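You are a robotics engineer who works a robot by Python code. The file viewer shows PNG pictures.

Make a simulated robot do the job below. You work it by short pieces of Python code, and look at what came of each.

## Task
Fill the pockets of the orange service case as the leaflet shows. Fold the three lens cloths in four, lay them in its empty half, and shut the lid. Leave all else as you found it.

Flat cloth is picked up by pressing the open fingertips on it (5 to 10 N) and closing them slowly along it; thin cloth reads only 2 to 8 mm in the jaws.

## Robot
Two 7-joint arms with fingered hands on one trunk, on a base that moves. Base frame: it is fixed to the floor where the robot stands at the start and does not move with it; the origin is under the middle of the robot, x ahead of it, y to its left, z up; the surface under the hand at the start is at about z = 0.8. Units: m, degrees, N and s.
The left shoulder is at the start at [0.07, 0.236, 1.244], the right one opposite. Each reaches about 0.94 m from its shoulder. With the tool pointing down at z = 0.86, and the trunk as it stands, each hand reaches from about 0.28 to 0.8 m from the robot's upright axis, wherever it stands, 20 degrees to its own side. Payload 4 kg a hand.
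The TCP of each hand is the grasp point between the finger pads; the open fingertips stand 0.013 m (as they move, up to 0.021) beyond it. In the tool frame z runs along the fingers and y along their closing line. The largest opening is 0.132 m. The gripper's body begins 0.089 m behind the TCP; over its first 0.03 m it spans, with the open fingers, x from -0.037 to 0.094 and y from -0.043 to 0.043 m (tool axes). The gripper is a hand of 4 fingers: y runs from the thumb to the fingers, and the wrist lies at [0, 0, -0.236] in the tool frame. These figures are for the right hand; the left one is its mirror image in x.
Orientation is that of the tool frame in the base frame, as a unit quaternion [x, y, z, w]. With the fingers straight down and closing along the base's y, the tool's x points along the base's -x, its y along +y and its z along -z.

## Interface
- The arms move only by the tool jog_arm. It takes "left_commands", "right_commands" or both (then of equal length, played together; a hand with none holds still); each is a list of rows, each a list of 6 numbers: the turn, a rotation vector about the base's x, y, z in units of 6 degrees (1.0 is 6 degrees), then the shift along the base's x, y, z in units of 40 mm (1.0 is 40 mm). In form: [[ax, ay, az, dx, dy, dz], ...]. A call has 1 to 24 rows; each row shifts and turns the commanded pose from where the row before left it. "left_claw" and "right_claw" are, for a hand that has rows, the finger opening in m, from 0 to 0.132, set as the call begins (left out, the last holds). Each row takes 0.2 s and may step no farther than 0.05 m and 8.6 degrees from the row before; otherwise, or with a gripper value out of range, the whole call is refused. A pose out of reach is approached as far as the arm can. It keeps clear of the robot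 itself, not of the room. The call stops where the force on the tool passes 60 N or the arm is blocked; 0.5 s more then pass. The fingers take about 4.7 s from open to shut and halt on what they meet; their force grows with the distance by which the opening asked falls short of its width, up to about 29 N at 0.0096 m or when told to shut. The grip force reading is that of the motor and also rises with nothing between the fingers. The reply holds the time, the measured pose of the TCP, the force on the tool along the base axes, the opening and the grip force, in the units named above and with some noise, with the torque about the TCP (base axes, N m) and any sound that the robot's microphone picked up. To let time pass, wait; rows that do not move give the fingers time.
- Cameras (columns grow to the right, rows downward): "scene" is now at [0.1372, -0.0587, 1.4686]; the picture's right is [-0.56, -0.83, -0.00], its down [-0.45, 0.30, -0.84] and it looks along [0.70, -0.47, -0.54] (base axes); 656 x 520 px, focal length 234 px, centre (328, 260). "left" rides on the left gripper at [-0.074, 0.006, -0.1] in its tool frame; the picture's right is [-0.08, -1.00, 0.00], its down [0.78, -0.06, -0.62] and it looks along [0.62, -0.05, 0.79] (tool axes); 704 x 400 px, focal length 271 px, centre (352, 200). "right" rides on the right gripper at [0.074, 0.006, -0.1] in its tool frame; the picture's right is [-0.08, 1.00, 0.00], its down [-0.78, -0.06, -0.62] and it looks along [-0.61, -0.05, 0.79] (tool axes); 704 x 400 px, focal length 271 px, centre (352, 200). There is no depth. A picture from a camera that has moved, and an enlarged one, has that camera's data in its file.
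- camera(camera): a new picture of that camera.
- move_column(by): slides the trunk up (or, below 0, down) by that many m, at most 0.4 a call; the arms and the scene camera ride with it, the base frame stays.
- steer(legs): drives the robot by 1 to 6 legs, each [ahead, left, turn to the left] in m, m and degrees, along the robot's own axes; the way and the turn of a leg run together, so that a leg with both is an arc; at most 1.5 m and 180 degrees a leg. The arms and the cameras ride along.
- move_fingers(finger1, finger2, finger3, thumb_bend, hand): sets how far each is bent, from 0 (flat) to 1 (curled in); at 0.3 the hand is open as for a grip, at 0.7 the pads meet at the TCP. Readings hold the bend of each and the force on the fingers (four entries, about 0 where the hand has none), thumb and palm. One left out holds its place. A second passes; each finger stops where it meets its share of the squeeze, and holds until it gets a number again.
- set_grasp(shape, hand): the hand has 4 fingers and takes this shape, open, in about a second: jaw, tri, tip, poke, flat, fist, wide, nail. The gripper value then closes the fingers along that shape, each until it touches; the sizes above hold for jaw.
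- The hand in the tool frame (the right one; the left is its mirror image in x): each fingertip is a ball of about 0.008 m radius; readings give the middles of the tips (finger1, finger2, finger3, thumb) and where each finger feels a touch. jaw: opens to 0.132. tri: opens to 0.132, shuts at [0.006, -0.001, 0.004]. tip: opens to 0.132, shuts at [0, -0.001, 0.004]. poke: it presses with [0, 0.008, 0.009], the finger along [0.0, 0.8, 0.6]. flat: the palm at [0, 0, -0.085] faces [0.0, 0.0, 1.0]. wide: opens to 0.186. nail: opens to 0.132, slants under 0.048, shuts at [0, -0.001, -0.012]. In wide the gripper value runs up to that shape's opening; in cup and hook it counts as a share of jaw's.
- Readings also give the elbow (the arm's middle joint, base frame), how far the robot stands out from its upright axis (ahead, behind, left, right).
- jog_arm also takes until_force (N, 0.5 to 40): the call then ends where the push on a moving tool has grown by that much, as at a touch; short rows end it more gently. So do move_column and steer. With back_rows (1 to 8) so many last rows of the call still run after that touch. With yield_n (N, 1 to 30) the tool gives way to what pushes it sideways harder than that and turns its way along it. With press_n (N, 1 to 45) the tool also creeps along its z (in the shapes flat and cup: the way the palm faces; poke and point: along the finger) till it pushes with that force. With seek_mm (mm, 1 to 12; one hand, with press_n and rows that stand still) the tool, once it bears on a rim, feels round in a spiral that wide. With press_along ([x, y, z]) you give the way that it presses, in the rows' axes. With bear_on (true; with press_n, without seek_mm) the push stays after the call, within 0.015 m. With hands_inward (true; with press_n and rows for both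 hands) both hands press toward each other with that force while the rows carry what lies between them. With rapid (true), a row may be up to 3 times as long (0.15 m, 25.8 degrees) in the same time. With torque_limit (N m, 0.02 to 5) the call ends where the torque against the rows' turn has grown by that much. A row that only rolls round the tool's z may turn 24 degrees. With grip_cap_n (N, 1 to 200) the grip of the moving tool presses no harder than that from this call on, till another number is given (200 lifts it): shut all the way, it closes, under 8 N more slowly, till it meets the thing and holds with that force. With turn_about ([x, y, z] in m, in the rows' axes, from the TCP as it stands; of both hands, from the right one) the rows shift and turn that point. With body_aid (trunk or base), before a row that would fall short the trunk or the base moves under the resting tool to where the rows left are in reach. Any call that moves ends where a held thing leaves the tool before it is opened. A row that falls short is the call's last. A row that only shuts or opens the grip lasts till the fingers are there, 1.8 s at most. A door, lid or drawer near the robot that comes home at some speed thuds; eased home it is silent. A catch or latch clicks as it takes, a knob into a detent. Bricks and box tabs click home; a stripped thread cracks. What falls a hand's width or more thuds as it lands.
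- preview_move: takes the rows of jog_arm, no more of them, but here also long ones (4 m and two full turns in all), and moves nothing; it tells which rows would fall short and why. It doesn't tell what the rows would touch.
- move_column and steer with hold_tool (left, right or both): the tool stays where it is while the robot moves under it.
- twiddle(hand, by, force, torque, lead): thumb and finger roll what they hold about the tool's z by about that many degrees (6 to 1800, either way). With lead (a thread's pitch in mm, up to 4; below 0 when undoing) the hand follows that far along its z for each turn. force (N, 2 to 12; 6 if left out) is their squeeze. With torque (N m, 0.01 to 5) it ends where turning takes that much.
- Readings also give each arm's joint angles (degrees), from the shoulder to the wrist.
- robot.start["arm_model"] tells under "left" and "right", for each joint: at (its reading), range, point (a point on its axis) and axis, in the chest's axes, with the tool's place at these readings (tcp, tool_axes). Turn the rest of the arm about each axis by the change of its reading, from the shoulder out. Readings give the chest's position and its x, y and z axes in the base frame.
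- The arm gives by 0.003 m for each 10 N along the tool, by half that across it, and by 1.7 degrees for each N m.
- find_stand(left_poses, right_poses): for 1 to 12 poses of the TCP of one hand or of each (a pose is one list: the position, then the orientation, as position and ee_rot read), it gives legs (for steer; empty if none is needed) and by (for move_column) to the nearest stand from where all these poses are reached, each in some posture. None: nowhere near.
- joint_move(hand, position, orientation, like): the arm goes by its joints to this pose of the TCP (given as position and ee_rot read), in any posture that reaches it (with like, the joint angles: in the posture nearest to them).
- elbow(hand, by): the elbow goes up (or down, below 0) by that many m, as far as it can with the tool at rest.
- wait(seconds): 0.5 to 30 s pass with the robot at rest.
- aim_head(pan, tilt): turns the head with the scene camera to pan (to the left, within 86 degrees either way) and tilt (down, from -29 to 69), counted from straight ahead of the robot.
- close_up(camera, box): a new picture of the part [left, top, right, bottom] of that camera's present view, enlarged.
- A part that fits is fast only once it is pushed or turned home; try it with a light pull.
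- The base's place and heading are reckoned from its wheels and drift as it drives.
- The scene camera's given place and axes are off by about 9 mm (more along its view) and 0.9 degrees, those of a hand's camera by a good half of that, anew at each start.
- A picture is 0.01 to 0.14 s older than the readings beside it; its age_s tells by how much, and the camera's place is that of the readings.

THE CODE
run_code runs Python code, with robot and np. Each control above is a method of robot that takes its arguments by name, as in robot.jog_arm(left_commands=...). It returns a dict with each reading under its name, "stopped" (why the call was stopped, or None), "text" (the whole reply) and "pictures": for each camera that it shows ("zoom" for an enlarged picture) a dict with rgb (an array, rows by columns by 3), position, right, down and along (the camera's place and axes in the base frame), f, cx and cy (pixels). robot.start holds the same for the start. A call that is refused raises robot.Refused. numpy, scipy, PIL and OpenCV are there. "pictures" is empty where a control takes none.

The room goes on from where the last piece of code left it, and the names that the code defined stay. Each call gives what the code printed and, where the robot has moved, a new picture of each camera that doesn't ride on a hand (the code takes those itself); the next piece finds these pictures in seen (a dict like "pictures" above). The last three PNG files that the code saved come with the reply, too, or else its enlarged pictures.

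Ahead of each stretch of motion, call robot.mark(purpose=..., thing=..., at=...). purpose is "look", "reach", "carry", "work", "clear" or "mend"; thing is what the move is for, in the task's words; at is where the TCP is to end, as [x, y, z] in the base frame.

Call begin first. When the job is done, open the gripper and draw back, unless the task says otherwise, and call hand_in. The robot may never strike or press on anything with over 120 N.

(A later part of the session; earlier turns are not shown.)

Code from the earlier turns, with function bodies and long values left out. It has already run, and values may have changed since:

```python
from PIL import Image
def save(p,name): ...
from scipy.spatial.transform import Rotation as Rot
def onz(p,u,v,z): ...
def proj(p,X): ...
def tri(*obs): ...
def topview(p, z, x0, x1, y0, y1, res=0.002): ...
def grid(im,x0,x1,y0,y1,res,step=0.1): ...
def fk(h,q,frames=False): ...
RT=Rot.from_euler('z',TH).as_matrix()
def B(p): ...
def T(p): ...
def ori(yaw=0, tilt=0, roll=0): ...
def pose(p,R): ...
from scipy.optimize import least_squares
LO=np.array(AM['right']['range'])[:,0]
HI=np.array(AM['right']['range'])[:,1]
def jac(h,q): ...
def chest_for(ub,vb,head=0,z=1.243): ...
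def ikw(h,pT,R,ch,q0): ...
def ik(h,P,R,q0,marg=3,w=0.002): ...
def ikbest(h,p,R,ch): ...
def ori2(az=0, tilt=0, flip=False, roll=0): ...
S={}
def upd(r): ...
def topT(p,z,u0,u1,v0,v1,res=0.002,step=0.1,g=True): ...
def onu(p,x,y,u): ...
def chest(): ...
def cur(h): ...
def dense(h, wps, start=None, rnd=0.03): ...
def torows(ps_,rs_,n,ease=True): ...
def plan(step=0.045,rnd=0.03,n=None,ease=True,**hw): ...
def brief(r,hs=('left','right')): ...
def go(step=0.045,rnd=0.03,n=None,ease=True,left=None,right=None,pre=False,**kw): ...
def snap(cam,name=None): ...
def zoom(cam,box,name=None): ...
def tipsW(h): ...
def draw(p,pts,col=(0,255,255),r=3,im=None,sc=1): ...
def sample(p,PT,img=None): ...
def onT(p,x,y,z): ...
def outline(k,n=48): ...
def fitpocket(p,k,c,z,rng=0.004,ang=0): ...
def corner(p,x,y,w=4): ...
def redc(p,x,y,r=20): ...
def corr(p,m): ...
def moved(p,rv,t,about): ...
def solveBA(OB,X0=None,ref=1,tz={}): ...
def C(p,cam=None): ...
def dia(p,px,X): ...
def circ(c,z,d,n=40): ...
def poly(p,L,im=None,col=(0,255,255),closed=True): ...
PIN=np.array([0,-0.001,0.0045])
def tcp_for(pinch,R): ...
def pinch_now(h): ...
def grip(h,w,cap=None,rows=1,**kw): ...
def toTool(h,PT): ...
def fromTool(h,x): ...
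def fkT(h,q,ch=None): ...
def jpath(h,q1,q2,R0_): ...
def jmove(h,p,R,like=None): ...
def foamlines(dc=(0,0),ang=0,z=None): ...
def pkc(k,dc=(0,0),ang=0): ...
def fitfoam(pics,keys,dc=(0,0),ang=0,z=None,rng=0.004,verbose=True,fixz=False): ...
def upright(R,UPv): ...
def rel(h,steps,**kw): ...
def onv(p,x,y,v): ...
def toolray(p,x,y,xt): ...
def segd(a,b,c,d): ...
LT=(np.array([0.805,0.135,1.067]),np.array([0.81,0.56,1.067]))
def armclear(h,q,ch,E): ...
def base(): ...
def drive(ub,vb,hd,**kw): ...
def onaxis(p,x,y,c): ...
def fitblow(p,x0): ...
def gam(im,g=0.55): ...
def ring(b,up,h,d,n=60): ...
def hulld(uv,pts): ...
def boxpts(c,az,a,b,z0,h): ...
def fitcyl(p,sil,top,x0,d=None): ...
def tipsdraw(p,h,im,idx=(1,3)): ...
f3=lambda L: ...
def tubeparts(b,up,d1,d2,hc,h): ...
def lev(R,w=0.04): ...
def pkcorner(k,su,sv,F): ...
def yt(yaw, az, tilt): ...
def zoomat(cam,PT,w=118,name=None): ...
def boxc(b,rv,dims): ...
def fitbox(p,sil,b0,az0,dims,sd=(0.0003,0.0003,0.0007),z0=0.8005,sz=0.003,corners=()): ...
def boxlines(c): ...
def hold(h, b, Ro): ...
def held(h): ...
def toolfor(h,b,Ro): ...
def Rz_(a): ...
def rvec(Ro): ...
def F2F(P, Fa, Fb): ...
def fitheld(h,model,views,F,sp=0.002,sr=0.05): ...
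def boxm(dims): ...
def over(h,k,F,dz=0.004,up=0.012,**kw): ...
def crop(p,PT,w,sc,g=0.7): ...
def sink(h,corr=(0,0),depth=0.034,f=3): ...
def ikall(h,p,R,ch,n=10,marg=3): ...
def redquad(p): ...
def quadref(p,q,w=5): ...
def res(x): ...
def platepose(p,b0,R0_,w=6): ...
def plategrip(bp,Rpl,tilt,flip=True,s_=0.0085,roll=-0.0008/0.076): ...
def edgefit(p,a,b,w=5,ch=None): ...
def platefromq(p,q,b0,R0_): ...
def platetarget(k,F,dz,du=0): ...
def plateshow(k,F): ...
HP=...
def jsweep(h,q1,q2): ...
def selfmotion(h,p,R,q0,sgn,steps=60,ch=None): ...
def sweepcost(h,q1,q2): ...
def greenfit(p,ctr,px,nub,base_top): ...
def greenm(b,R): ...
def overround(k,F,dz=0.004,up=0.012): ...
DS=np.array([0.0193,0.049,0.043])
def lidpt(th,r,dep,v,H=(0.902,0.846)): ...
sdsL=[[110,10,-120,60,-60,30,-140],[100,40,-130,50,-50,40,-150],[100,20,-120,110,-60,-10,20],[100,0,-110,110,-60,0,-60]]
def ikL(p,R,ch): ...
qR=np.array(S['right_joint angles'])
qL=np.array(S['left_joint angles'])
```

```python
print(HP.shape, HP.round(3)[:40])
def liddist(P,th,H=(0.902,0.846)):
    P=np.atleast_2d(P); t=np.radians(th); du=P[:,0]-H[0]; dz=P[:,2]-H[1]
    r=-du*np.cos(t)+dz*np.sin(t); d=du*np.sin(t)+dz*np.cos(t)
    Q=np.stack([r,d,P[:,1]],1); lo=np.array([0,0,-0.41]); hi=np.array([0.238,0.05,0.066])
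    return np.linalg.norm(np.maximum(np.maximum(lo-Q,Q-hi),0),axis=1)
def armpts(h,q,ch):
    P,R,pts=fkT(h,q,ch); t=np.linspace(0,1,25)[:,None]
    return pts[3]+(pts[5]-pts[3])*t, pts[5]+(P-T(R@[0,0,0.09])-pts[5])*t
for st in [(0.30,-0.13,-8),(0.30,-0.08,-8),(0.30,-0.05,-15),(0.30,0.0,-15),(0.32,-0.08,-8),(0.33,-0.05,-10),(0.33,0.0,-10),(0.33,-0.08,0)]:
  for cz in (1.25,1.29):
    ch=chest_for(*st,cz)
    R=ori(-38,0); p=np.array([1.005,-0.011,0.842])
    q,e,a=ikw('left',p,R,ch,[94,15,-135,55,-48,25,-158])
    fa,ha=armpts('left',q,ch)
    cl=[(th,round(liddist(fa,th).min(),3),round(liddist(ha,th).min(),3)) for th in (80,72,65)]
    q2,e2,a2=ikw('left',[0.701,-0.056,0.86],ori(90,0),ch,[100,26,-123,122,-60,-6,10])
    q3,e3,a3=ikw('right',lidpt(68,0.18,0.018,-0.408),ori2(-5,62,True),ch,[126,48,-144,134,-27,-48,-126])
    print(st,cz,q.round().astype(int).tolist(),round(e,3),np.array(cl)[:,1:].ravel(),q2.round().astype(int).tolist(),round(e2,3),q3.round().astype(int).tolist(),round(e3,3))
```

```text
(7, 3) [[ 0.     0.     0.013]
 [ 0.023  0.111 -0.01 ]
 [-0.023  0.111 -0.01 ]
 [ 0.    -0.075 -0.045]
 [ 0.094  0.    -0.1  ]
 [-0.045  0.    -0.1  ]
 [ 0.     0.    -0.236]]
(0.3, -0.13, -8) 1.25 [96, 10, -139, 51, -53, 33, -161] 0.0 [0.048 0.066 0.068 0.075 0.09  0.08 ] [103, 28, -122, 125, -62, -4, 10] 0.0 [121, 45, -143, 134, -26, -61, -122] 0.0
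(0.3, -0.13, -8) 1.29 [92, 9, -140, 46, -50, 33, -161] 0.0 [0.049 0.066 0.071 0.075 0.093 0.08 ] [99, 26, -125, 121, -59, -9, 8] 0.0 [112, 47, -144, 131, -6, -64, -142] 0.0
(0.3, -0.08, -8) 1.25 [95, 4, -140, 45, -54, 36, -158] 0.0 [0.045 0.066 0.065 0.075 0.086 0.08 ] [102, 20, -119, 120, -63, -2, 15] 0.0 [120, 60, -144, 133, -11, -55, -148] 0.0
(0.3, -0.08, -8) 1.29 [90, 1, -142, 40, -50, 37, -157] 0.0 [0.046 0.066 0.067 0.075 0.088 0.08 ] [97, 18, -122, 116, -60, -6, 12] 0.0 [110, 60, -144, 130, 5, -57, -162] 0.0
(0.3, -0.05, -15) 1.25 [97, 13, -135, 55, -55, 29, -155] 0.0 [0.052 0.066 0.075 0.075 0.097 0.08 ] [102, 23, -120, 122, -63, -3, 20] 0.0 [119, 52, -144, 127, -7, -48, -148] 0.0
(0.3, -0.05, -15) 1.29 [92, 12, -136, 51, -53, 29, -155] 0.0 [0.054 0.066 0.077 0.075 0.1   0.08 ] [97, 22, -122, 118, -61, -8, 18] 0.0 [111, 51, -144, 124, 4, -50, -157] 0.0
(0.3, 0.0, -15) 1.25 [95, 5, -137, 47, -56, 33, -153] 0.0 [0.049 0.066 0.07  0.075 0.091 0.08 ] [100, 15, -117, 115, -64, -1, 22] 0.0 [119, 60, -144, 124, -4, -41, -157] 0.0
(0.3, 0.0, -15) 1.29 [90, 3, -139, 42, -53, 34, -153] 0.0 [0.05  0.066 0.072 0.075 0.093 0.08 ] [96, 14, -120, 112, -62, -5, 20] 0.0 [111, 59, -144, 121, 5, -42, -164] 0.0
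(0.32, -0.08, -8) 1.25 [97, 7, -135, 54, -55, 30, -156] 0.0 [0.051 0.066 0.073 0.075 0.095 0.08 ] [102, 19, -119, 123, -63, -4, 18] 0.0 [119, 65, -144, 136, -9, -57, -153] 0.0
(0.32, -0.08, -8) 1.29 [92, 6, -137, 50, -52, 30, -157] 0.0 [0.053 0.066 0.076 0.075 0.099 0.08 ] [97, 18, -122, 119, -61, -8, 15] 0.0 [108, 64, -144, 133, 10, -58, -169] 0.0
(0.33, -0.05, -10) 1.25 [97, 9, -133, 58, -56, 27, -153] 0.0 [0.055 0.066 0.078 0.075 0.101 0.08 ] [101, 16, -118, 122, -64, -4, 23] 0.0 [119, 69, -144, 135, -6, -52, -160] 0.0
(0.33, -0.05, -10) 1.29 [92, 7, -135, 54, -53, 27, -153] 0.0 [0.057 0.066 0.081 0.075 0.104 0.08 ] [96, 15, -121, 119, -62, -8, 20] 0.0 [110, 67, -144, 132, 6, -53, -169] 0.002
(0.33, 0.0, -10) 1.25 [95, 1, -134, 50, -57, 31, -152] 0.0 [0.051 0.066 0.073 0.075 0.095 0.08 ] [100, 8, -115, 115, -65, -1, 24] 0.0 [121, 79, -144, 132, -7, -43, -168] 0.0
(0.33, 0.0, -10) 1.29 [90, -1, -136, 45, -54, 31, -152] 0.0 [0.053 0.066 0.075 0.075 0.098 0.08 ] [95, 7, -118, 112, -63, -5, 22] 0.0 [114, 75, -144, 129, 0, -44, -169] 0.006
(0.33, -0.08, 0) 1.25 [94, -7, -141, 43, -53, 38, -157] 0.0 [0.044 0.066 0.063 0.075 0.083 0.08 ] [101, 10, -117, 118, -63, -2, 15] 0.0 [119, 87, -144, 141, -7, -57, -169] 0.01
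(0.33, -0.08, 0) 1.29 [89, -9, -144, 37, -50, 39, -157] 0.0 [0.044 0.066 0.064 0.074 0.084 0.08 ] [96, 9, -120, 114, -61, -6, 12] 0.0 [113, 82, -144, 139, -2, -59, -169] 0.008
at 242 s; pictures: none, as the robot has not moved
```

```python
S4=(0.30,-0.08,-14)
def predrive(p,R,st):
    u,v,h=base(); d=h-st[2]; Rz=Rz_(d)
    return np.array([u,v,0])+Rz@(np.array(p,float)-[st[0],st[1],0]), Rz@R
def postdrive(p,R,st):
    u,v,h=base(); d=st[2]-h; Rz=Rz_(d)
    return np.array([st[0],st[1],0])+Rz@(np.array(p,float)-[u,v,0]), Rz@R
Rl=ori2(-10,58,True); pl_=lidpt(102,0.18,0.018,-0.408); print(pl_)
pp=pl_-T(Rl[:,2])*0.075; print(pp)
p1,R1=predrive(pp,Rl,S4); print(p1, postdrive(*cur('left'),S4)[0])
p0,R0_=cur('right')
wr=[(p0+[0,0,0.055],R0_),(p1,R1)]
go(right=wr,pre=True)
print(ikw('right',p1,R1,chest(),qR))
q,e,a=ikw('right',p1,R1,chest(),qR); print(fkT('right',q)[2].round(3))
print(S['stands out'])
```

```text
[ 0.957  -0.408   1.0183]
[ 0.8944 -0.397   1.0581]
[ 0.9142 -0.0663  1.0581] [ 0.9861 -0.063   1.1634]
9 rows; every row is in reach
right fingertips at the last pose, as now bent (base frame): [[0.839, -0.475, 1.083], [0.84, -0.412, 1.055], [0.814, -0.476, 1.044], [0.84, -0.337, 1.056]]
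(array([ 130.8184,   29.0807, -143.9999,  122.8341,  -32.9639,  -42.2764, -105.2207]), np.float64(4.205435073495576e-05), np.float64(0.013774797915086966))
[[ 0.353 -0.213  1.251]
 [ 0.373 -0.283  1.252]
 [ 0.453 -0.314  1.311]
 [ 0.657 -0.363  1.437]
 [ 0.708 -0.152  1.257]
 [ 0.725 -0.132  1.183]
 [ 0.769 -0.117  1.154]]
[0.72, 0.29, 0.55, 0.3]
at 242 s; pictures: scene
```

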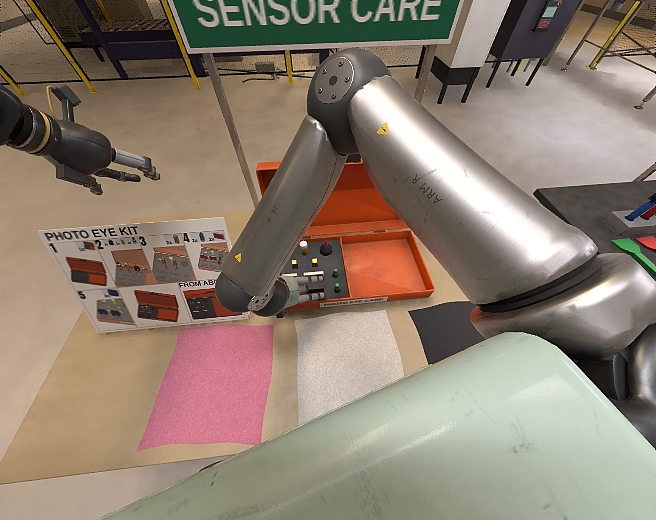

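```python
pp=np.array([0.845,-0.39,1.06]); p1,R1=predrive(pp,Rl,S4); print(p1)
robot.mark(purpose='clear',thing='blue sensor',at=list(map(float,B(p0+[0,0,0.055]))))
r=go(right=[(p0+[0,0,0.06],R0_),(p1,R1)],step=0.035,rnd=0.02)
robot.mark(purpose='reach',thing='lid of the service case',at=list(map(float,B(pp))))
if not r['stopped']:
    r=drive(*S4)
ps=snap('scene','a.png'); pl=snap('left','b.png'); pr=snap('right','c.png')
```

```text
[ 0.8677 -0.0843  1.06  ]
right T [ 0.8674 -0.0843  1.0602] z [ 0.8   0.28 -0.53] w 0.0568 grip 0.0 F [-0.5  0.5  0.4] q [119.4, 42.9, -123.5, 132.3, -54.1, -49.8, -104.7]
["right joints allow a turn about the tool's z of: [280.0, -70.0]"]
leg [  0.06   -0.001 -29.2  ] -> [  0.303  -0.081 -13.7  ]
left T [ 0.986  -0.0604  1.1644] z [ 0.37 -0.42 -0.83] w 0.0255 grip 0.1 F [0.4 0.6 0.3] q [127.6, 45.2, -113.5, 99.0, -56.4, 14.0, -139.6]
right T [ 0.845  -0.3868  1.0612] z [ 0.84 -0.14 -0.53] w 0.0568 grip 0.0 F [-0.3  0.4  0.4] q [119.4, 42.9, -123.5, 132.4, -54.2, -49.8, -104.6]
at 248 s; pictures: scene, a.png, b.png, c.png
```

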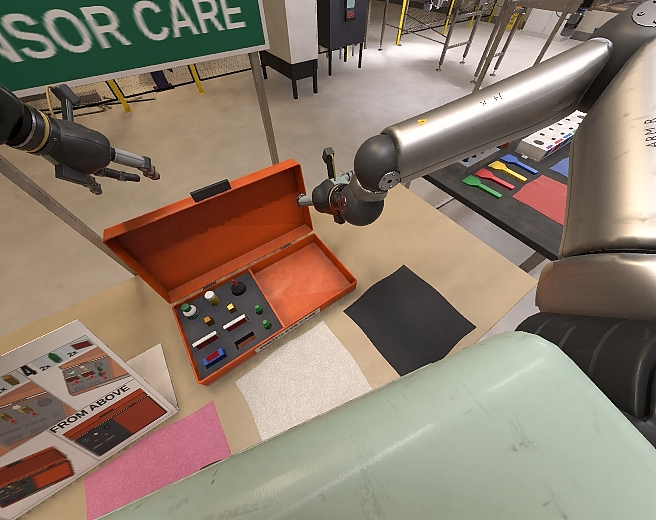

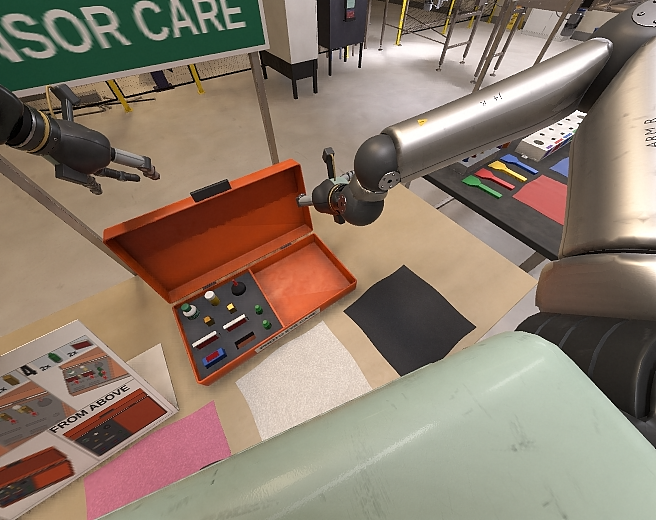

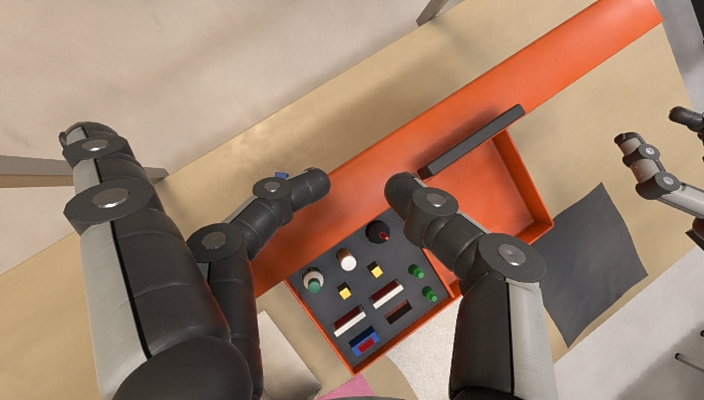

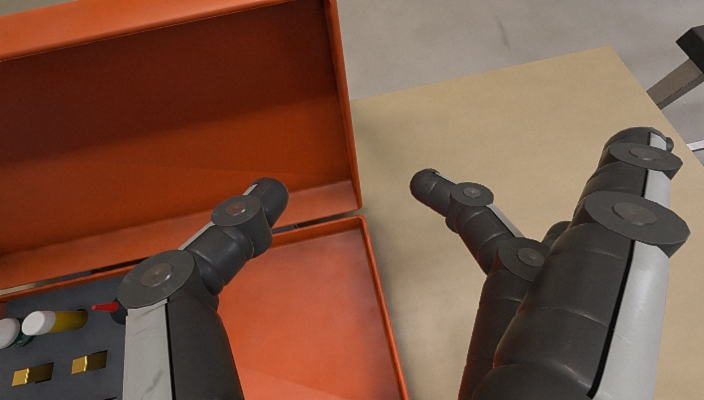

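```python
z1=C(zoom('right',[230,0,470,260],'a.png')); z2=C(zoom('scene',[90,140,380,400],'b.png')); z3=C(zoom('left',[380,0,704,260],'c.png'))
print(z1['rgb'].shape,z2['rgb'].shape,z3['rgb'].shape)
```

```text
(400, 704, 3) (520, 656, 3) (400, 704, 3)
at 248 s; pictures: a.png, b.png, c.png
```

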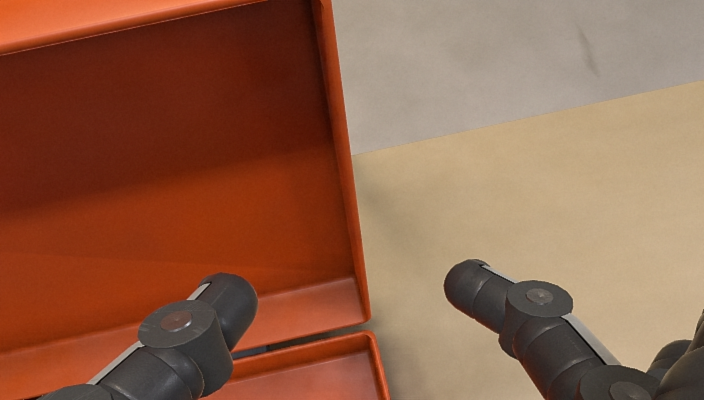

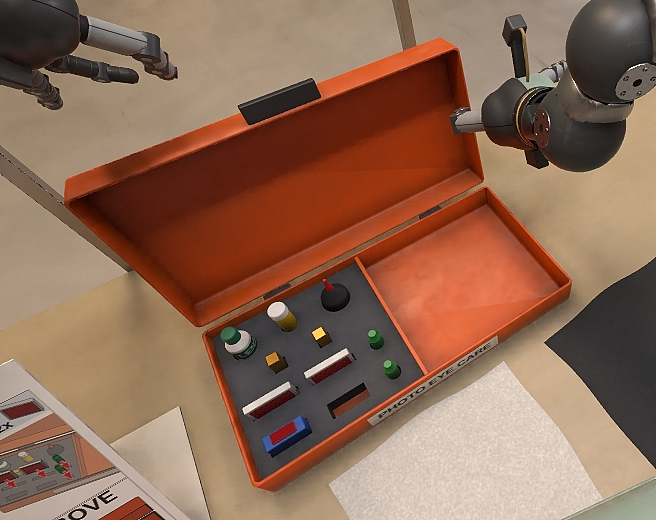

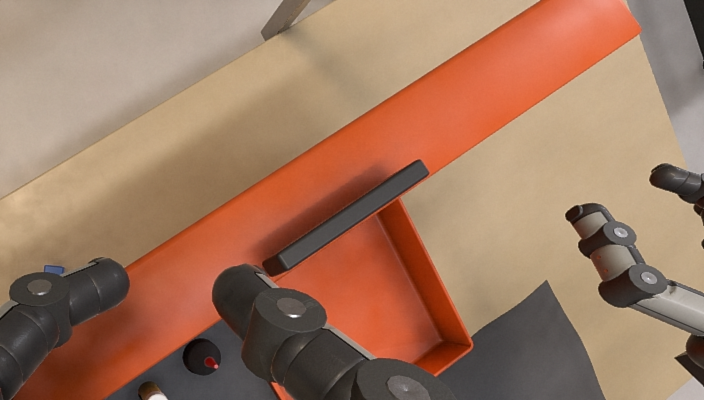

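```python
def casemodel(x):
    uH,vC,zH,psi,W,D,g,th,dep=x[:9]; Rz=Rz_(np.degrees(psi)); O=np.array([uH,vC,zH])
    def bp(r,s,d=0): return O+Rz@np.array([-r,s*W/2,d])
    def lp(r,s,d=0): return O+Rz@np.array([-r*np.cos(th)+d*np.sin(th),s*W/2,r*np.sin(th)+d*np.cos(th)])
    E=dict(bB=(bp(g,1),bp(g,-1)),bF=(bp(g+D,1),bp(g+D,-1)),bL=(bp(g,1),bp(g+D,1)),bR=(bp(g,-1),bp(g+D,-1)),
           lB=(lp(g,1),lp(g,-1)),lF=(lp(g+D,1),lp(g+D,-1)),lL=(lp(g,1),lp(g+D,1)),lR=(lp(g,-1),lp(g+D,-1)),
           lFi=(lp(g+D-0.004,1),lp(g+D-0.004,-1)),oF=(lp(g+D,1,dep),lp(g+D,-1,dep)),eR=(lp(g+D,-1),lp(g+D,-1,dep)),eL=(lp(g+D,1),lp(g+D,1,dep)))
    return E
def lined(p,e,pts):
    a,b=proj(p,np.array([B(e[0]),B(e[1])])); n=np.array([-(b-a)[1],(b-a)[0]]); n/=np.linalg.norm(n)
    return (np.array(pts,float)-a)@n
def shiftp(p,d):
    q=dict(p); q['position']=np.array(p['position'])-B(d); return q
prC=C(pr); plC=C(pl)
OB=[(z1,0,'lR',[(331,0),(341,75),(352,155),(370,310)],1),(z1,0,'lB',[(360,324),(300,338),(240,352)],1),(z1,0,'bB',[(360,332),(300,345),(240,359)],1),(z1,0,'bR',[(379,347),(389,398)],1),
    (prC,0,'bR',[(390,322),(408,398)],0.6),(z1,0,'lFi',[(0,54),(130,27),(255,1)],1),
    (z3,1,'lF',[(636,37),(540,101),(435,172),(215,322),(110,397)],1),(z3,1,'oF',[(545,0),(400,89),(250,184)],1),(z3,1,'eR',[(628,2),(639,24)],1),(z3,1,'bR',[(403,200),(471,340)],1),
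    (z2,2,'lL',[(70,203),(130,264),(188,322)],1),(z2,2,'lR',[(461,60),(484,172)],1),(z2,2,'oF',[(75,175),(200,128),(430,41)],1),(z2,2,'bL',[(203,342),(250,478)],1),(z2,2,'bR',[(494,192),(570,274)],1),(z2,2,'lB',[(210,323),(475,187)],1),(z2,2,'bF',[(270,478),(565,287)],1.5)]
x0=np.r_[0.902,-0.172,0.846,0,0.476,0.238,0.004,np.radians(102),0.05,np.zeros(6)]
def res(x):
    E=casemodel(x); r=[]
    for p,c,k,pts,w in OB:
        d=np.zeros(3) if c==0 else x[9+3*(c-1):12+3*(c-1)]
        r.append(lined(shiftp(p,d),E[k],pts)/w)
    return np.r_[np.concatenate(r),x[9:]/0.003,(x[2]-0.846)/0.002,(x[6]-0.004)/0.003]
s=least_squares(res,x0,x_scale=0.001,loss='soft_l1'); CM=s.x.copy(); print(CM.round(4),np.degrees(CM[[3,7]])); print(s.fun.round(1))
E=casemodel(CM)
for p,c,nm in ((z1,0,'a.png'),(z2,2,'b.png'),(z3,1,'c.png')):
    d=np.zeros(3) if c==0 else CM[9+3*(c-1):12+3*(c-1)]
    Image.fromarray(poly(shiftp(p,d),[np.array([B(a),B(b)]) for a,b in E.values()],closed=False)).save(nm)
print({k:np.round(v,4).tolist() for k,v in E.items()})
```

```text
[ 0.9033 -0.1631  0.8531 -0.0031  0.4773  0.2359  0.0041  1.7757  0.0495 -0.0036  0.0013 -0.0012  0.     -0.0072 -0.0025] [ -0.1773 101.7374]
[ 0.2  0.2  0.5 -2.3 -1.   0.2  1.3 -0.5 -0.3  0.8  0.4  2.1  0.1 -0.7  0.  -0.1 -0.3  1.7  0.2 -0.7 -1.5  0.9  4.1 -0.1 -2.   1.5 -2.7 -0.7  0.7  2.3 -0.3
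 -2.2  0.  -0.3  0.4  0.5  0.   1.  -0.9  0.2 -1.8 -0.1 -0.6  0.3 -0.7 -1.2  0.4 -0.4  0.  -2.4 -0.8  3.5  0. ]
{'bB': [[0.8999, 0.0756, 0.8531], [0.8985, -0.4017, 0.8531]], 'bF': [[0.664, 0.0764, 0.8531], [0.6626, -0.401, 0.8531]], 'bL': [[0.8999, 0.0756, 0.8531], [0.664, 0.0764, 0.8531]], 'bR': [[0.8985, -0.4017, 0.8531], [0.6626, -0.401, 0.8531]], 'lB': [[0.9049, 0.0756, 0.8571], [0.9034, -0.4017, 0.8571]], 'lF': [[0.9529, 0.0755, 1.0881], [0.9514, -0.4019, 1.0881]], 'lL': [[0.9049, 0.0756, 0.8571], [0.9529, 0.0755, 1.0881]], 'lR': [[0.9034, -0.4017, 0.8571], [0.9514, -0.4019, 1.0881]], 'lFi': [[0.9521, 0.0755, 1.0842], [0.9506, -0.4019, 1.0842]], 'oF': [[1.0014, 0.0753, 1.078], [0.9999, -0.402, 1.078]], 'eR': [[0.9514, -0.4019, 1.0881], [0.9999, -0.402, 1.078]], 'eL': [[0.9529, 0.0755, 1.0881], [1.0014, 0.0753, 1.078]]}
at 248 s; pictures: a.png, b.png, c.png
```

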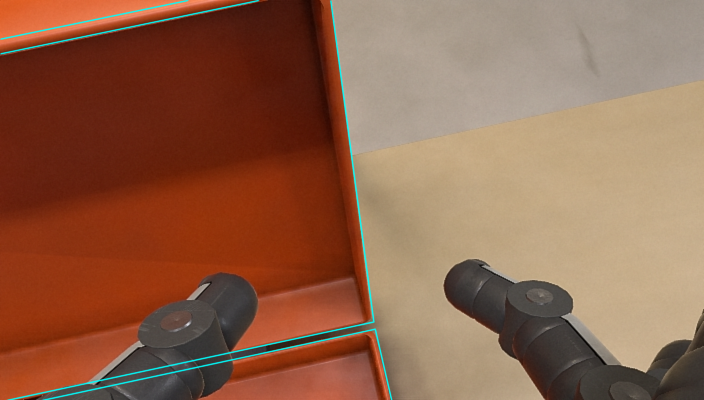

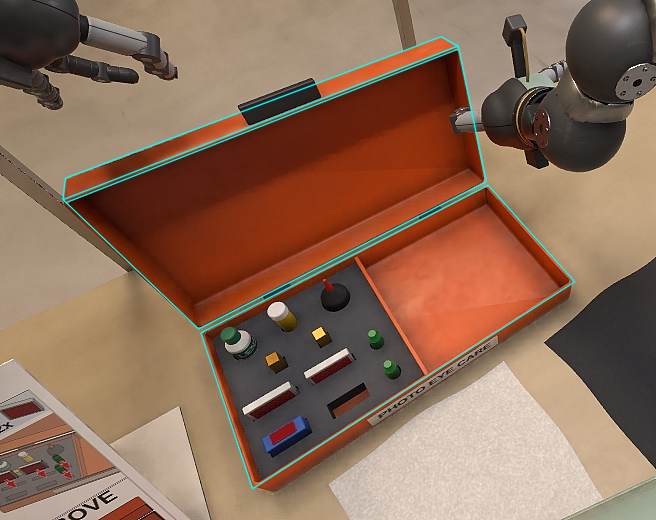

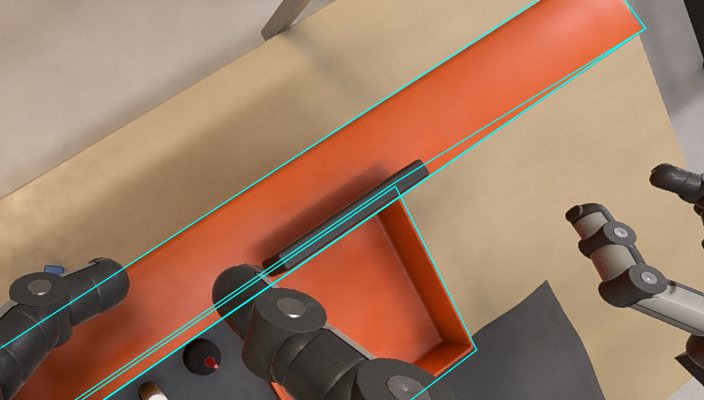

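```python
HG=(0.903,0.851); rP,dP,vP=0.165,0.017,-0.400
Rl=ori2(-8,58,True)
pk=lidpt(101.7,rP,dP,vP,HG); tp=tcp_for(pk,Rl); print(pk,tp)
pre=tp-T(Rl[:,2])*0.04
robot.mark(purpose='reach',thing='lid of the service case',at=list(map(float,B(tp))))
r=go(right=[(pre,Rl)],step=0.025,right_claw=0.035)
z1b=C(zoom('right',[230,0,470,260])); prb=C(snap('right'))
im=poly(z1b,[np.array([B(a),B(b)]) for a,b in E.values()],closed=False); Image.fromarray(im).save('a.png'); save(z1b,'b.png')
arc=[(tcp_for(lidpt(t,rP,dP,vP,HG),ori2(-8,58+(101.7-t)*0.1,True)),ori2(-8,58+(101.7-t)*0.1,True)) for t in np.linspace(101.7,68,9)]
go(right=arc,step=0.015,rnd=0.0,pre=True)
```

```text
[ 0.9531 -0.4     1.0091] [ 0.9492 -0.4005  1.0115]
right T [ 0.9171 -0.3963  1.0317] z [ 0.84 -0.11 -0.53] w 0.0336 grip 0.1 F [-0.3  0.6  0.4] q [112.6, 41.5, -124.6, 118.1, -36.6, -46.0, -124.6]
["right joints allow a turn about the tool's z of: [360.0, -60.0]"]
11 rows; every row is in reach
right fingertips at the last pose, as now bent (base frame): [[0.617, -0.758, 1.038], [0.657, -0.688, 1.011], [0.602, -0.745, 0.996], [0.678, -0.646, 1.012]]
at 249 s; pictures: scene, a.png, b.png
```

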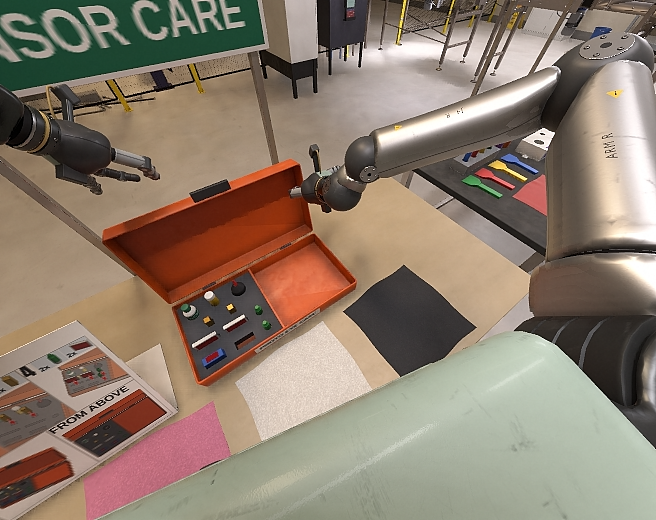

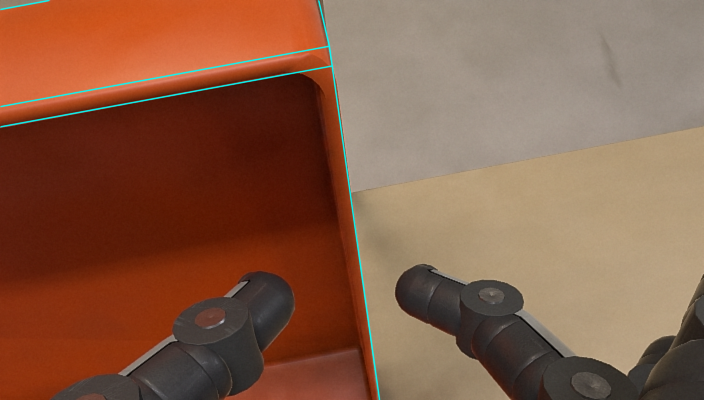

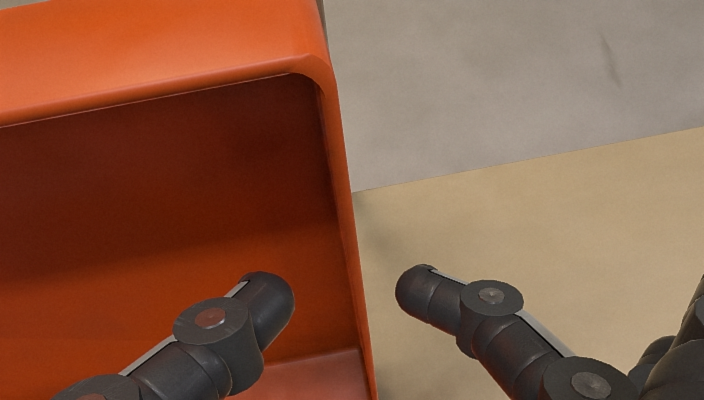

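```python
r=go(right=[(tp,Rl)],step=0.014,until_force=3)
if not r['stopped']:
    r=grip('right',0.0,cap=6)
    print(S.get('right_touch'), pinch_now('right'))
z1c=C(zoom('right',[230,60,470,320],'a.png'))
```

```text
right T [ 0.9489 -0.4008  1.012 ] z [ 0.84 -0.12 -0.53] w 0.0336 grip 0.1 F [-0.1  0.7  0.5] q [107.0, 39.8, -122.6, 110.9, -31.7, -45.3, -130.5]
["right joints allow a turn about the tool's z of: [360.0, -50.0]"]
right T [ 0.9487 -0.4009  1.0118] z [ 0.84 -0.12 -0.53] w 0.0 grip 6.0 F [1.  2.4 1. ] q [107.1, 39.8, -122.7, 110.9, -31.6, -45.3, -130.5]
["right joints allow a turn about the tool's z of: [360.0, -50.0]"]
[0.1, 3.4, 0.0, 0.0, 5.0, 0.1] [[0.0222, 0.1008, -0.0108], [0.0004, 0.0069, 0.0059], [-0.0231, 0.1008, -0.0124], [0.0, -0.01, 0.0037]]
[None, [0.0001, 0.0005, 0.0044], None, [0.0016, -0.0031, 0.0051]] [ 0.9531 -0.3999  1.0094]
at 253 s; pictures: scene, a.png
```

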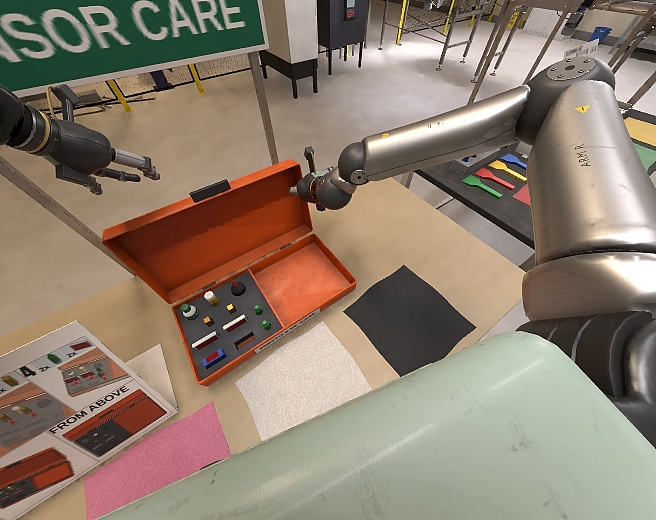

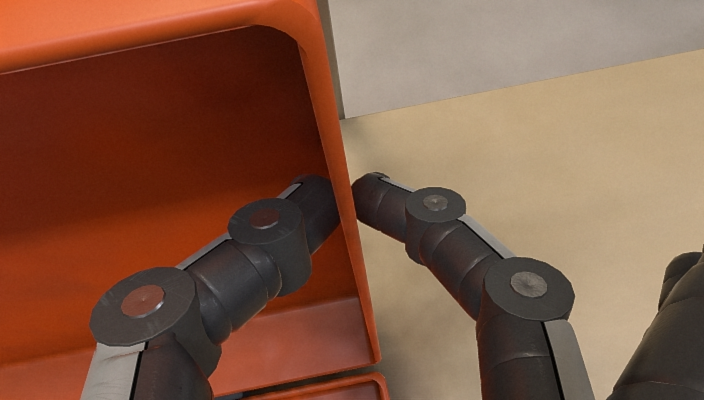

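```python
def larc(t0,t1,n=9):
    o=[]
    for t in np.linspace(t0,t1,n)[1:]:
        R=ori2(-8,58+(101.7-t)*0.1,True); o.append((tcp_for(lidpt(t,rP,dP,vP+0.0005,HG),R),R))
    return o
arc=larc(101.7,68)
robot.mark(purpose='work',thing='lid of the service case',at=list(map(float,B(arc[-1][0]))))
r=go(right=arc,step=0.012,rnd=0.0,until_force=6)
print(S['right_finger forces'],S.get('right_touch'))
ps=snap('scene'); pl=snap('left','b.png'); pr=snap('right','c.png')
```

```text
right T [ 0.8532 -0.4001  1.0123] z [ 0.87 -0.12 -0.48] w 0.0 grip 6.8 F [ 0.9  1.1 -3.1] q [106.1, 52.0, -123.7, 130.0, -28.3, -59.0, -136.1]
["right joints allow a turn about the tool's z of: [360.0, -50.0]"]
[0.0, 5.1, 0.0, 0.0, 5.5, 0.2] [None, [0.0003, 0.0027, 0.0053], None, [0.0004, -0.002, 0.0049]]
at 257 s; pictures: scene, b.png, c.png
```

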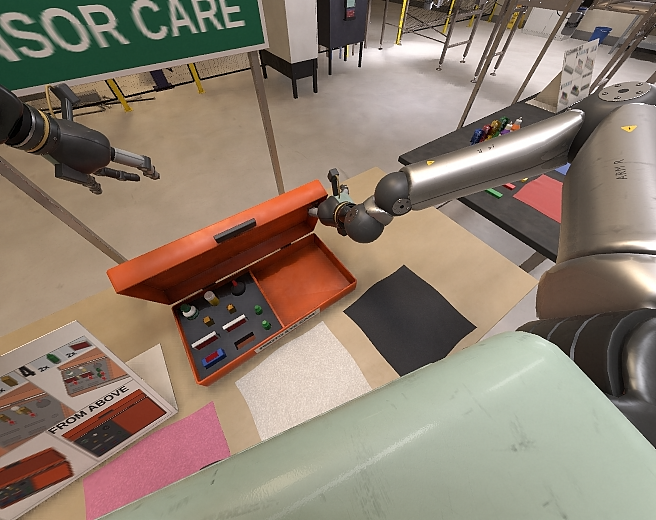

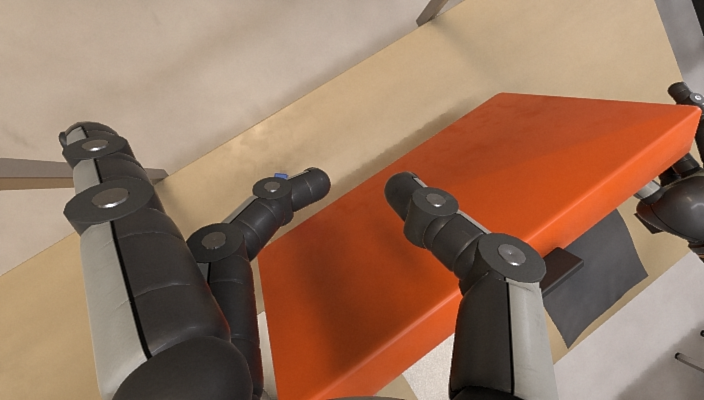

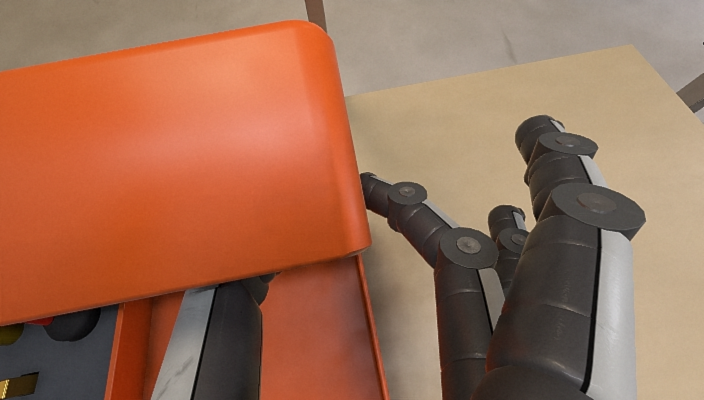

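```python
print(onT(C(pl),283,176,0.843))
bS=np.array([1.005,-0.005,0.8025])
Rg=lev(ori(-38,4),0.036)
wl=[(np.array([1.015,-0.03,1.07]),ori(-34,24,-4)),(np.array([1.008,-0.007,0.98]),ori(-38,13)),(bS+[0,0,0.105],Rg)]
go(left=wl,pre=True)
def checkpath(h,w,th,n=12):
    ps_,rs_=dense(h,w); q=np.array(S[h+'_joint angles']); ch=chest()
    for i in np.linspace(0,len(ps_)-1,n).astype(int):
        R=Rot.from_quat(rs_[i]).as_matrix(); q,e,a=ikw(h,ps_[i],R,ch,q); fa,ha=armpts(h,q,ch)
        Hh=ps_[i]+(HP*[1 if h=='right' else -1,1,1])@(RT.T@R).T
        print(ps_[i].round(3),q.round().astype(int),round(e,3),'fore',liddist(fa,th,HG).min().round(3),'hand',liddist(ha,th,HG).min().round(3),'pts',liddist(Hh[:6],th,HG).min().round(3),'umax',Hh[:,0].max().round(3))
checkpath('left',wl+[(bS+[0,0,0.04],Rg)],68)
print(T(S['left_elbow']))
```

```text
[ 1.0239 -0.0228  0.843 ]
8 rows; every row is in reach
left fingertips at the last pose, as now bent (base frame): [[1.039, -0.312, 0.924], [0.961, -0.336, 0.904], [1.013, -0.275, 0.919], [0.924, -0.359, 0.903]]
[ 0.987 -0.062  1.164] [ 127   44 -114   98  -56   14 -140] 0.0 fore 0.272 hand 0.175 pts 0.139 umax 1.065
[ 0.995 -0.053  1.136] [ 126   43 -115   96  -56   14 -142] 0.0 fore 0.254 hand 0.161 pts 0.12 umax 1.074
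[ 1.003 -0.044  1.109] [ 124   42 -117   94  -56   14 -144] 0.0 fore 0.236 hand 0.15 pts 0.107 umax 1.082
[ 1.011 -0.034  1.081] [ 122   40 -119   91  -57   15 -146] 0.0 fore 0.219 hand 0.143 pts 0.1 umax 1.09
[ 1.013 -0.026  1.053] [ 119   38 -121   88  -57   15 -148] 0.0 fore 0.202 hand 0.136 pts 0.092 umax 1.093
[ 1.011 -0.018  1.024] [ 117   36 -123   86  -57   16 -150] 0.0 fore 0.184 hand 0.127 pts 0.081 umax 1.093
[ 1.009 -0.011  0.993] [ 115   34 -125   84  -58   16 -152] 0.0 fore 0.166 hand 0.118 pts 0.068 umax 1.092
[ 1.007 -0.007  0.964] [ 112   31 -127   81  -58   17 -153] 0.0 fore 0.15 hand 0.109 pts 0.056 umax 1.092
[ 1.006 -0.006  0.934] [ 109   27 -128   76  -59   18 -153] 0.0 fore 0.134 hand 0.1 pts 0.045 umax 1.091
[ 1.005 -0.005  0.903] [ 106   24 -130   72  -59   19 -154] 0.0 fore 0.116 hand 0.09 pts 0.033 umax 1.09
[ 1.005 -0.005  0.874] [ 103   23 -130   70  -57   18 -154] 0.0 fore 0.097 hand 0.079 pts 0.022 umax 1.09
[ 1.005 -0.005  0.842] [  99   22 -131   68  -55   17 -154] 0.0 fore 0.078 hand 0.068 pts 0.011 umax 1.09
[0.6935 0.2994 1.4021]
at 257 s; pictures: scene
```

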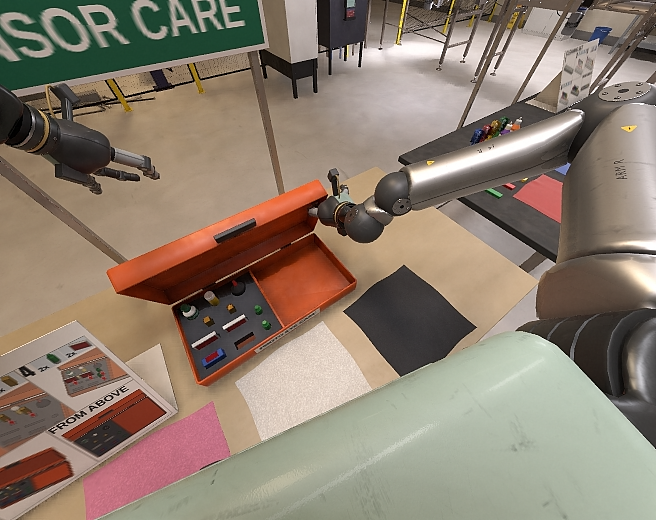

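```python
Rg=lev(ori(-38,2),0.036)
wl[-1]=(bS+[0.002,0,0.10],Rg)
robot.mark(purpose='reach',thing='blue sensor',at=list(map(float,B(bS+[0,0,0.04]))))
r=go(left=wl,step=0.035,left_claw=0.04)
print(T(S['right_contact_force']),cur('right')[0],S['right_finger forces'],chest()[0])
pl=C(snap('left','b.png')); zl=zoomat('left',bS+[0,0,0.02],160,'c.png')
```

```text
left T [ 1.0065 -0.0035  0.9025] z [ 0.06  0.01 -1.  ] w 0.0389 grip 0.0 F [0.1 0.5 0.4] q [105.5, 22.2, -130.5, 69.7, -60.7, 21.5, -155.2]
["left joints allow a turn about the tool's z of: [20.0, -340.0]"]
[ 0.606   2.1361 -3.8   ] [ 0.8534 -0.4006  1.0125] [0.0, 4.9, 0.1, 0.0, 6.3, 0.0] [ 0.2624 -0.1823  1.2506]
at 260 s; pictures: scene, b.png, c.png
```

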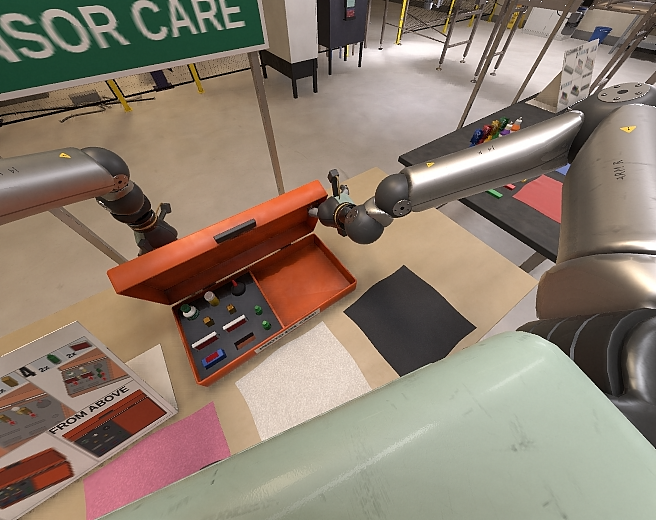

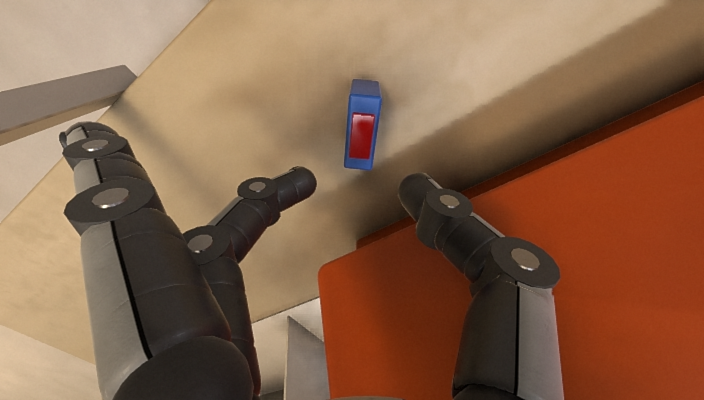

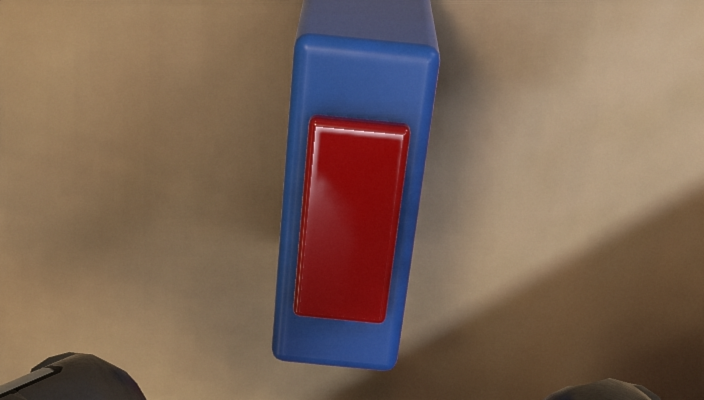

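```python
zl=C(zoom('left',[265,70,459,180],'c.png')); print(DS)
```

```text
[0.0193 0.049  0.043 ]
at 260 s; pictures: c.png
```

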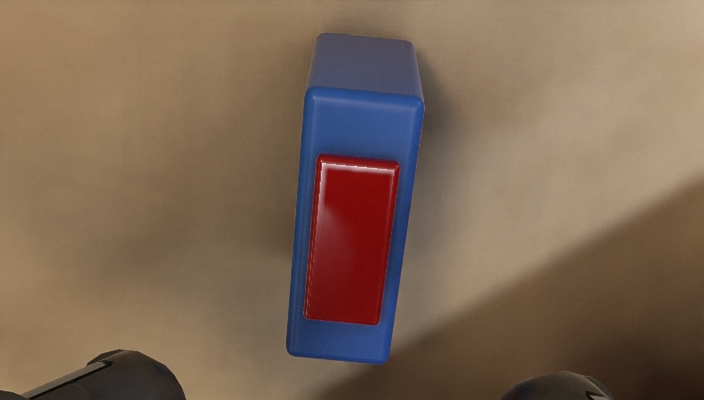

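```python
sil=[(328,32),(365,35.5),(405,39.5),(417,62),(422,86),(424,120),(408,225),(391,345),(375,364),(335,360),(298,356),(287,340),(294,225),(303,105),(308,76),(314,50)]
xs2=fitbox(zl,sil,[1.005,-0.005],52,DS,z0=0.803,sz=0.004)
c=boxc(xs2[:3],[0,0,xs2[3]],xs2[4:7]); Image.fromarray(poly(zl,boxlines(c))).save('c.png')
```

```text
box [ 1.0108 -0.0081  0.8017] 51.2 [0.0194 0.0489 0.0433] [ 0.2  0.3  0.2 -1.2 -0.9  1.4  0.4  0.5  0.3 -0.  -0.6 -0.2  1.3  1.1 -0.4 -1.6  0.5 -0.5  0.5 -0.3]
at 260 s; pictures: c.png
```

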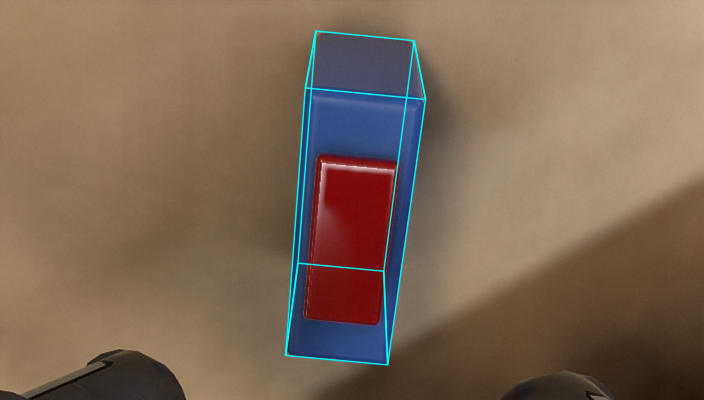

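```python
azs=np.degrees(xs2[3]); Rg=lev(ori(azs-90,2),0.036)
tg=tcp_for(xs2[:3]+[0,0,0.0345],Rg); print(tg)
robot.mark(purpose='reach',thing='blue sensor',at=list(map(float,B(tg))))
r=go(left=[(tg+[0,0,0.03],Rg),(tg,Rg)],step=0.014,rnd=0.012,until_force=3,left_claw=0.034)
print(S['left_fingertips'],pinch_now('left'))
zl2=C(zoom('left',[235,90,469,223],'c.png'))
Image.fromarray(poly(zl2,boxlines(c))).save('c.png')
```

```text
[ 1.0112 -0.0074  0.8407]
left T [ 1.0109 -0.0072  0.8411] z [ 0.06  0.02 -1.  ] w 0.0328 grip 0.0 F [-0.   0.1  0.5] q [98.4, 19.3, -131.9, 63.8, -56.2, 19.8, -156.0]
["left joints allow a turn about the tool's z of: [20.0, -350.0]"]
[[-0.0236, 0.1004, -0.0103], [0.0004, 0.0258, 0.0062], [0.0228, 0.1, -0.0105], [0.0003, -0.0269, 0.0036]] [ 1.0106 -0.0073  0.8362]
at 263 s; pictures: scene, c.png
```

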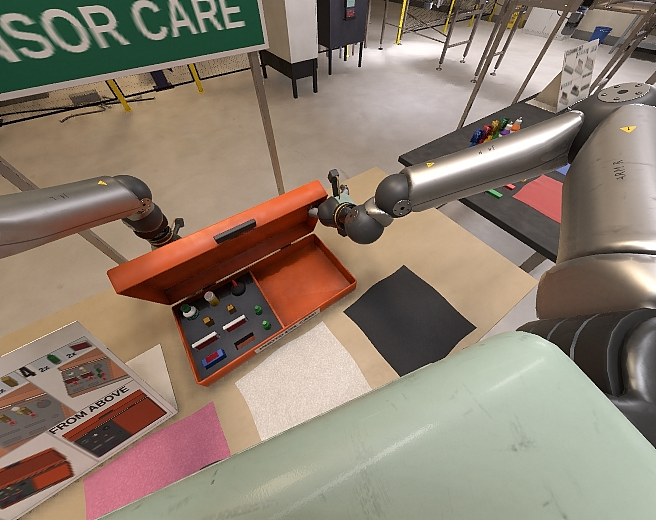

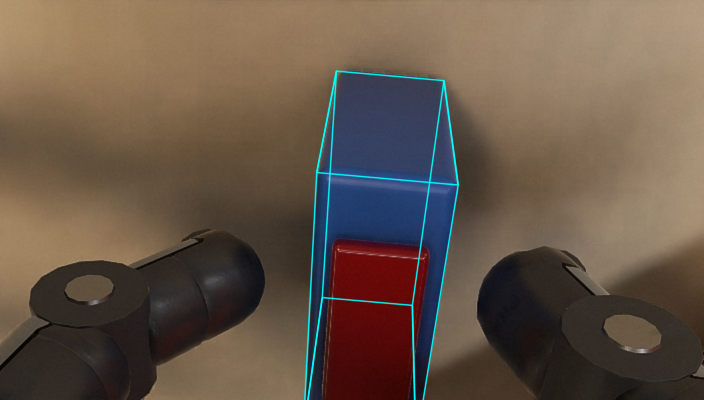

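```python
r=grip('left',0.0,cap=11); print(S.get('left_touch'),pinch_now('left'))
zl3=C(zoom('left',[215,100,489,255])); Image.fromarray(poly(zl3,boxlines(c))).save('c.png')
print(T(S['right_contact_force']),S['right_finger forces'])
```

```text
left T [ 1.011  -0.0072  0.8412] z [ 0.06  0.02 -1.  ] w 0.0136 grip 10.8 F [0.2 0.2 0.4] q [98.5, 19.3, -131.9, 63.8, -56.2, 19.7, -156.0]
["left joints allow a turn about the tool's z of: [20.0, -350.0]"]
[0.0, 10.9, 0.0, 0.1, 10.9, 0.1] [[-0.023, 0.0939, -0.0045], [0.0002, 0.0138, 0.0056], [0.0228, 0.0939, -0.0049], [0.0002, -0.0176, 0.0039]]
[None, [0.0002, 0.0084, 0.0051], None, [0.0004, -0.0114, 0.004]] [ 1.01   -0.0085  0.8363]
[ 0.5973  2.4522 -3.8   ] [0.0, 4.8, 0.0, 0.0, 6.6, 0.0]
at 264 s; pictures: scene, c.png
```

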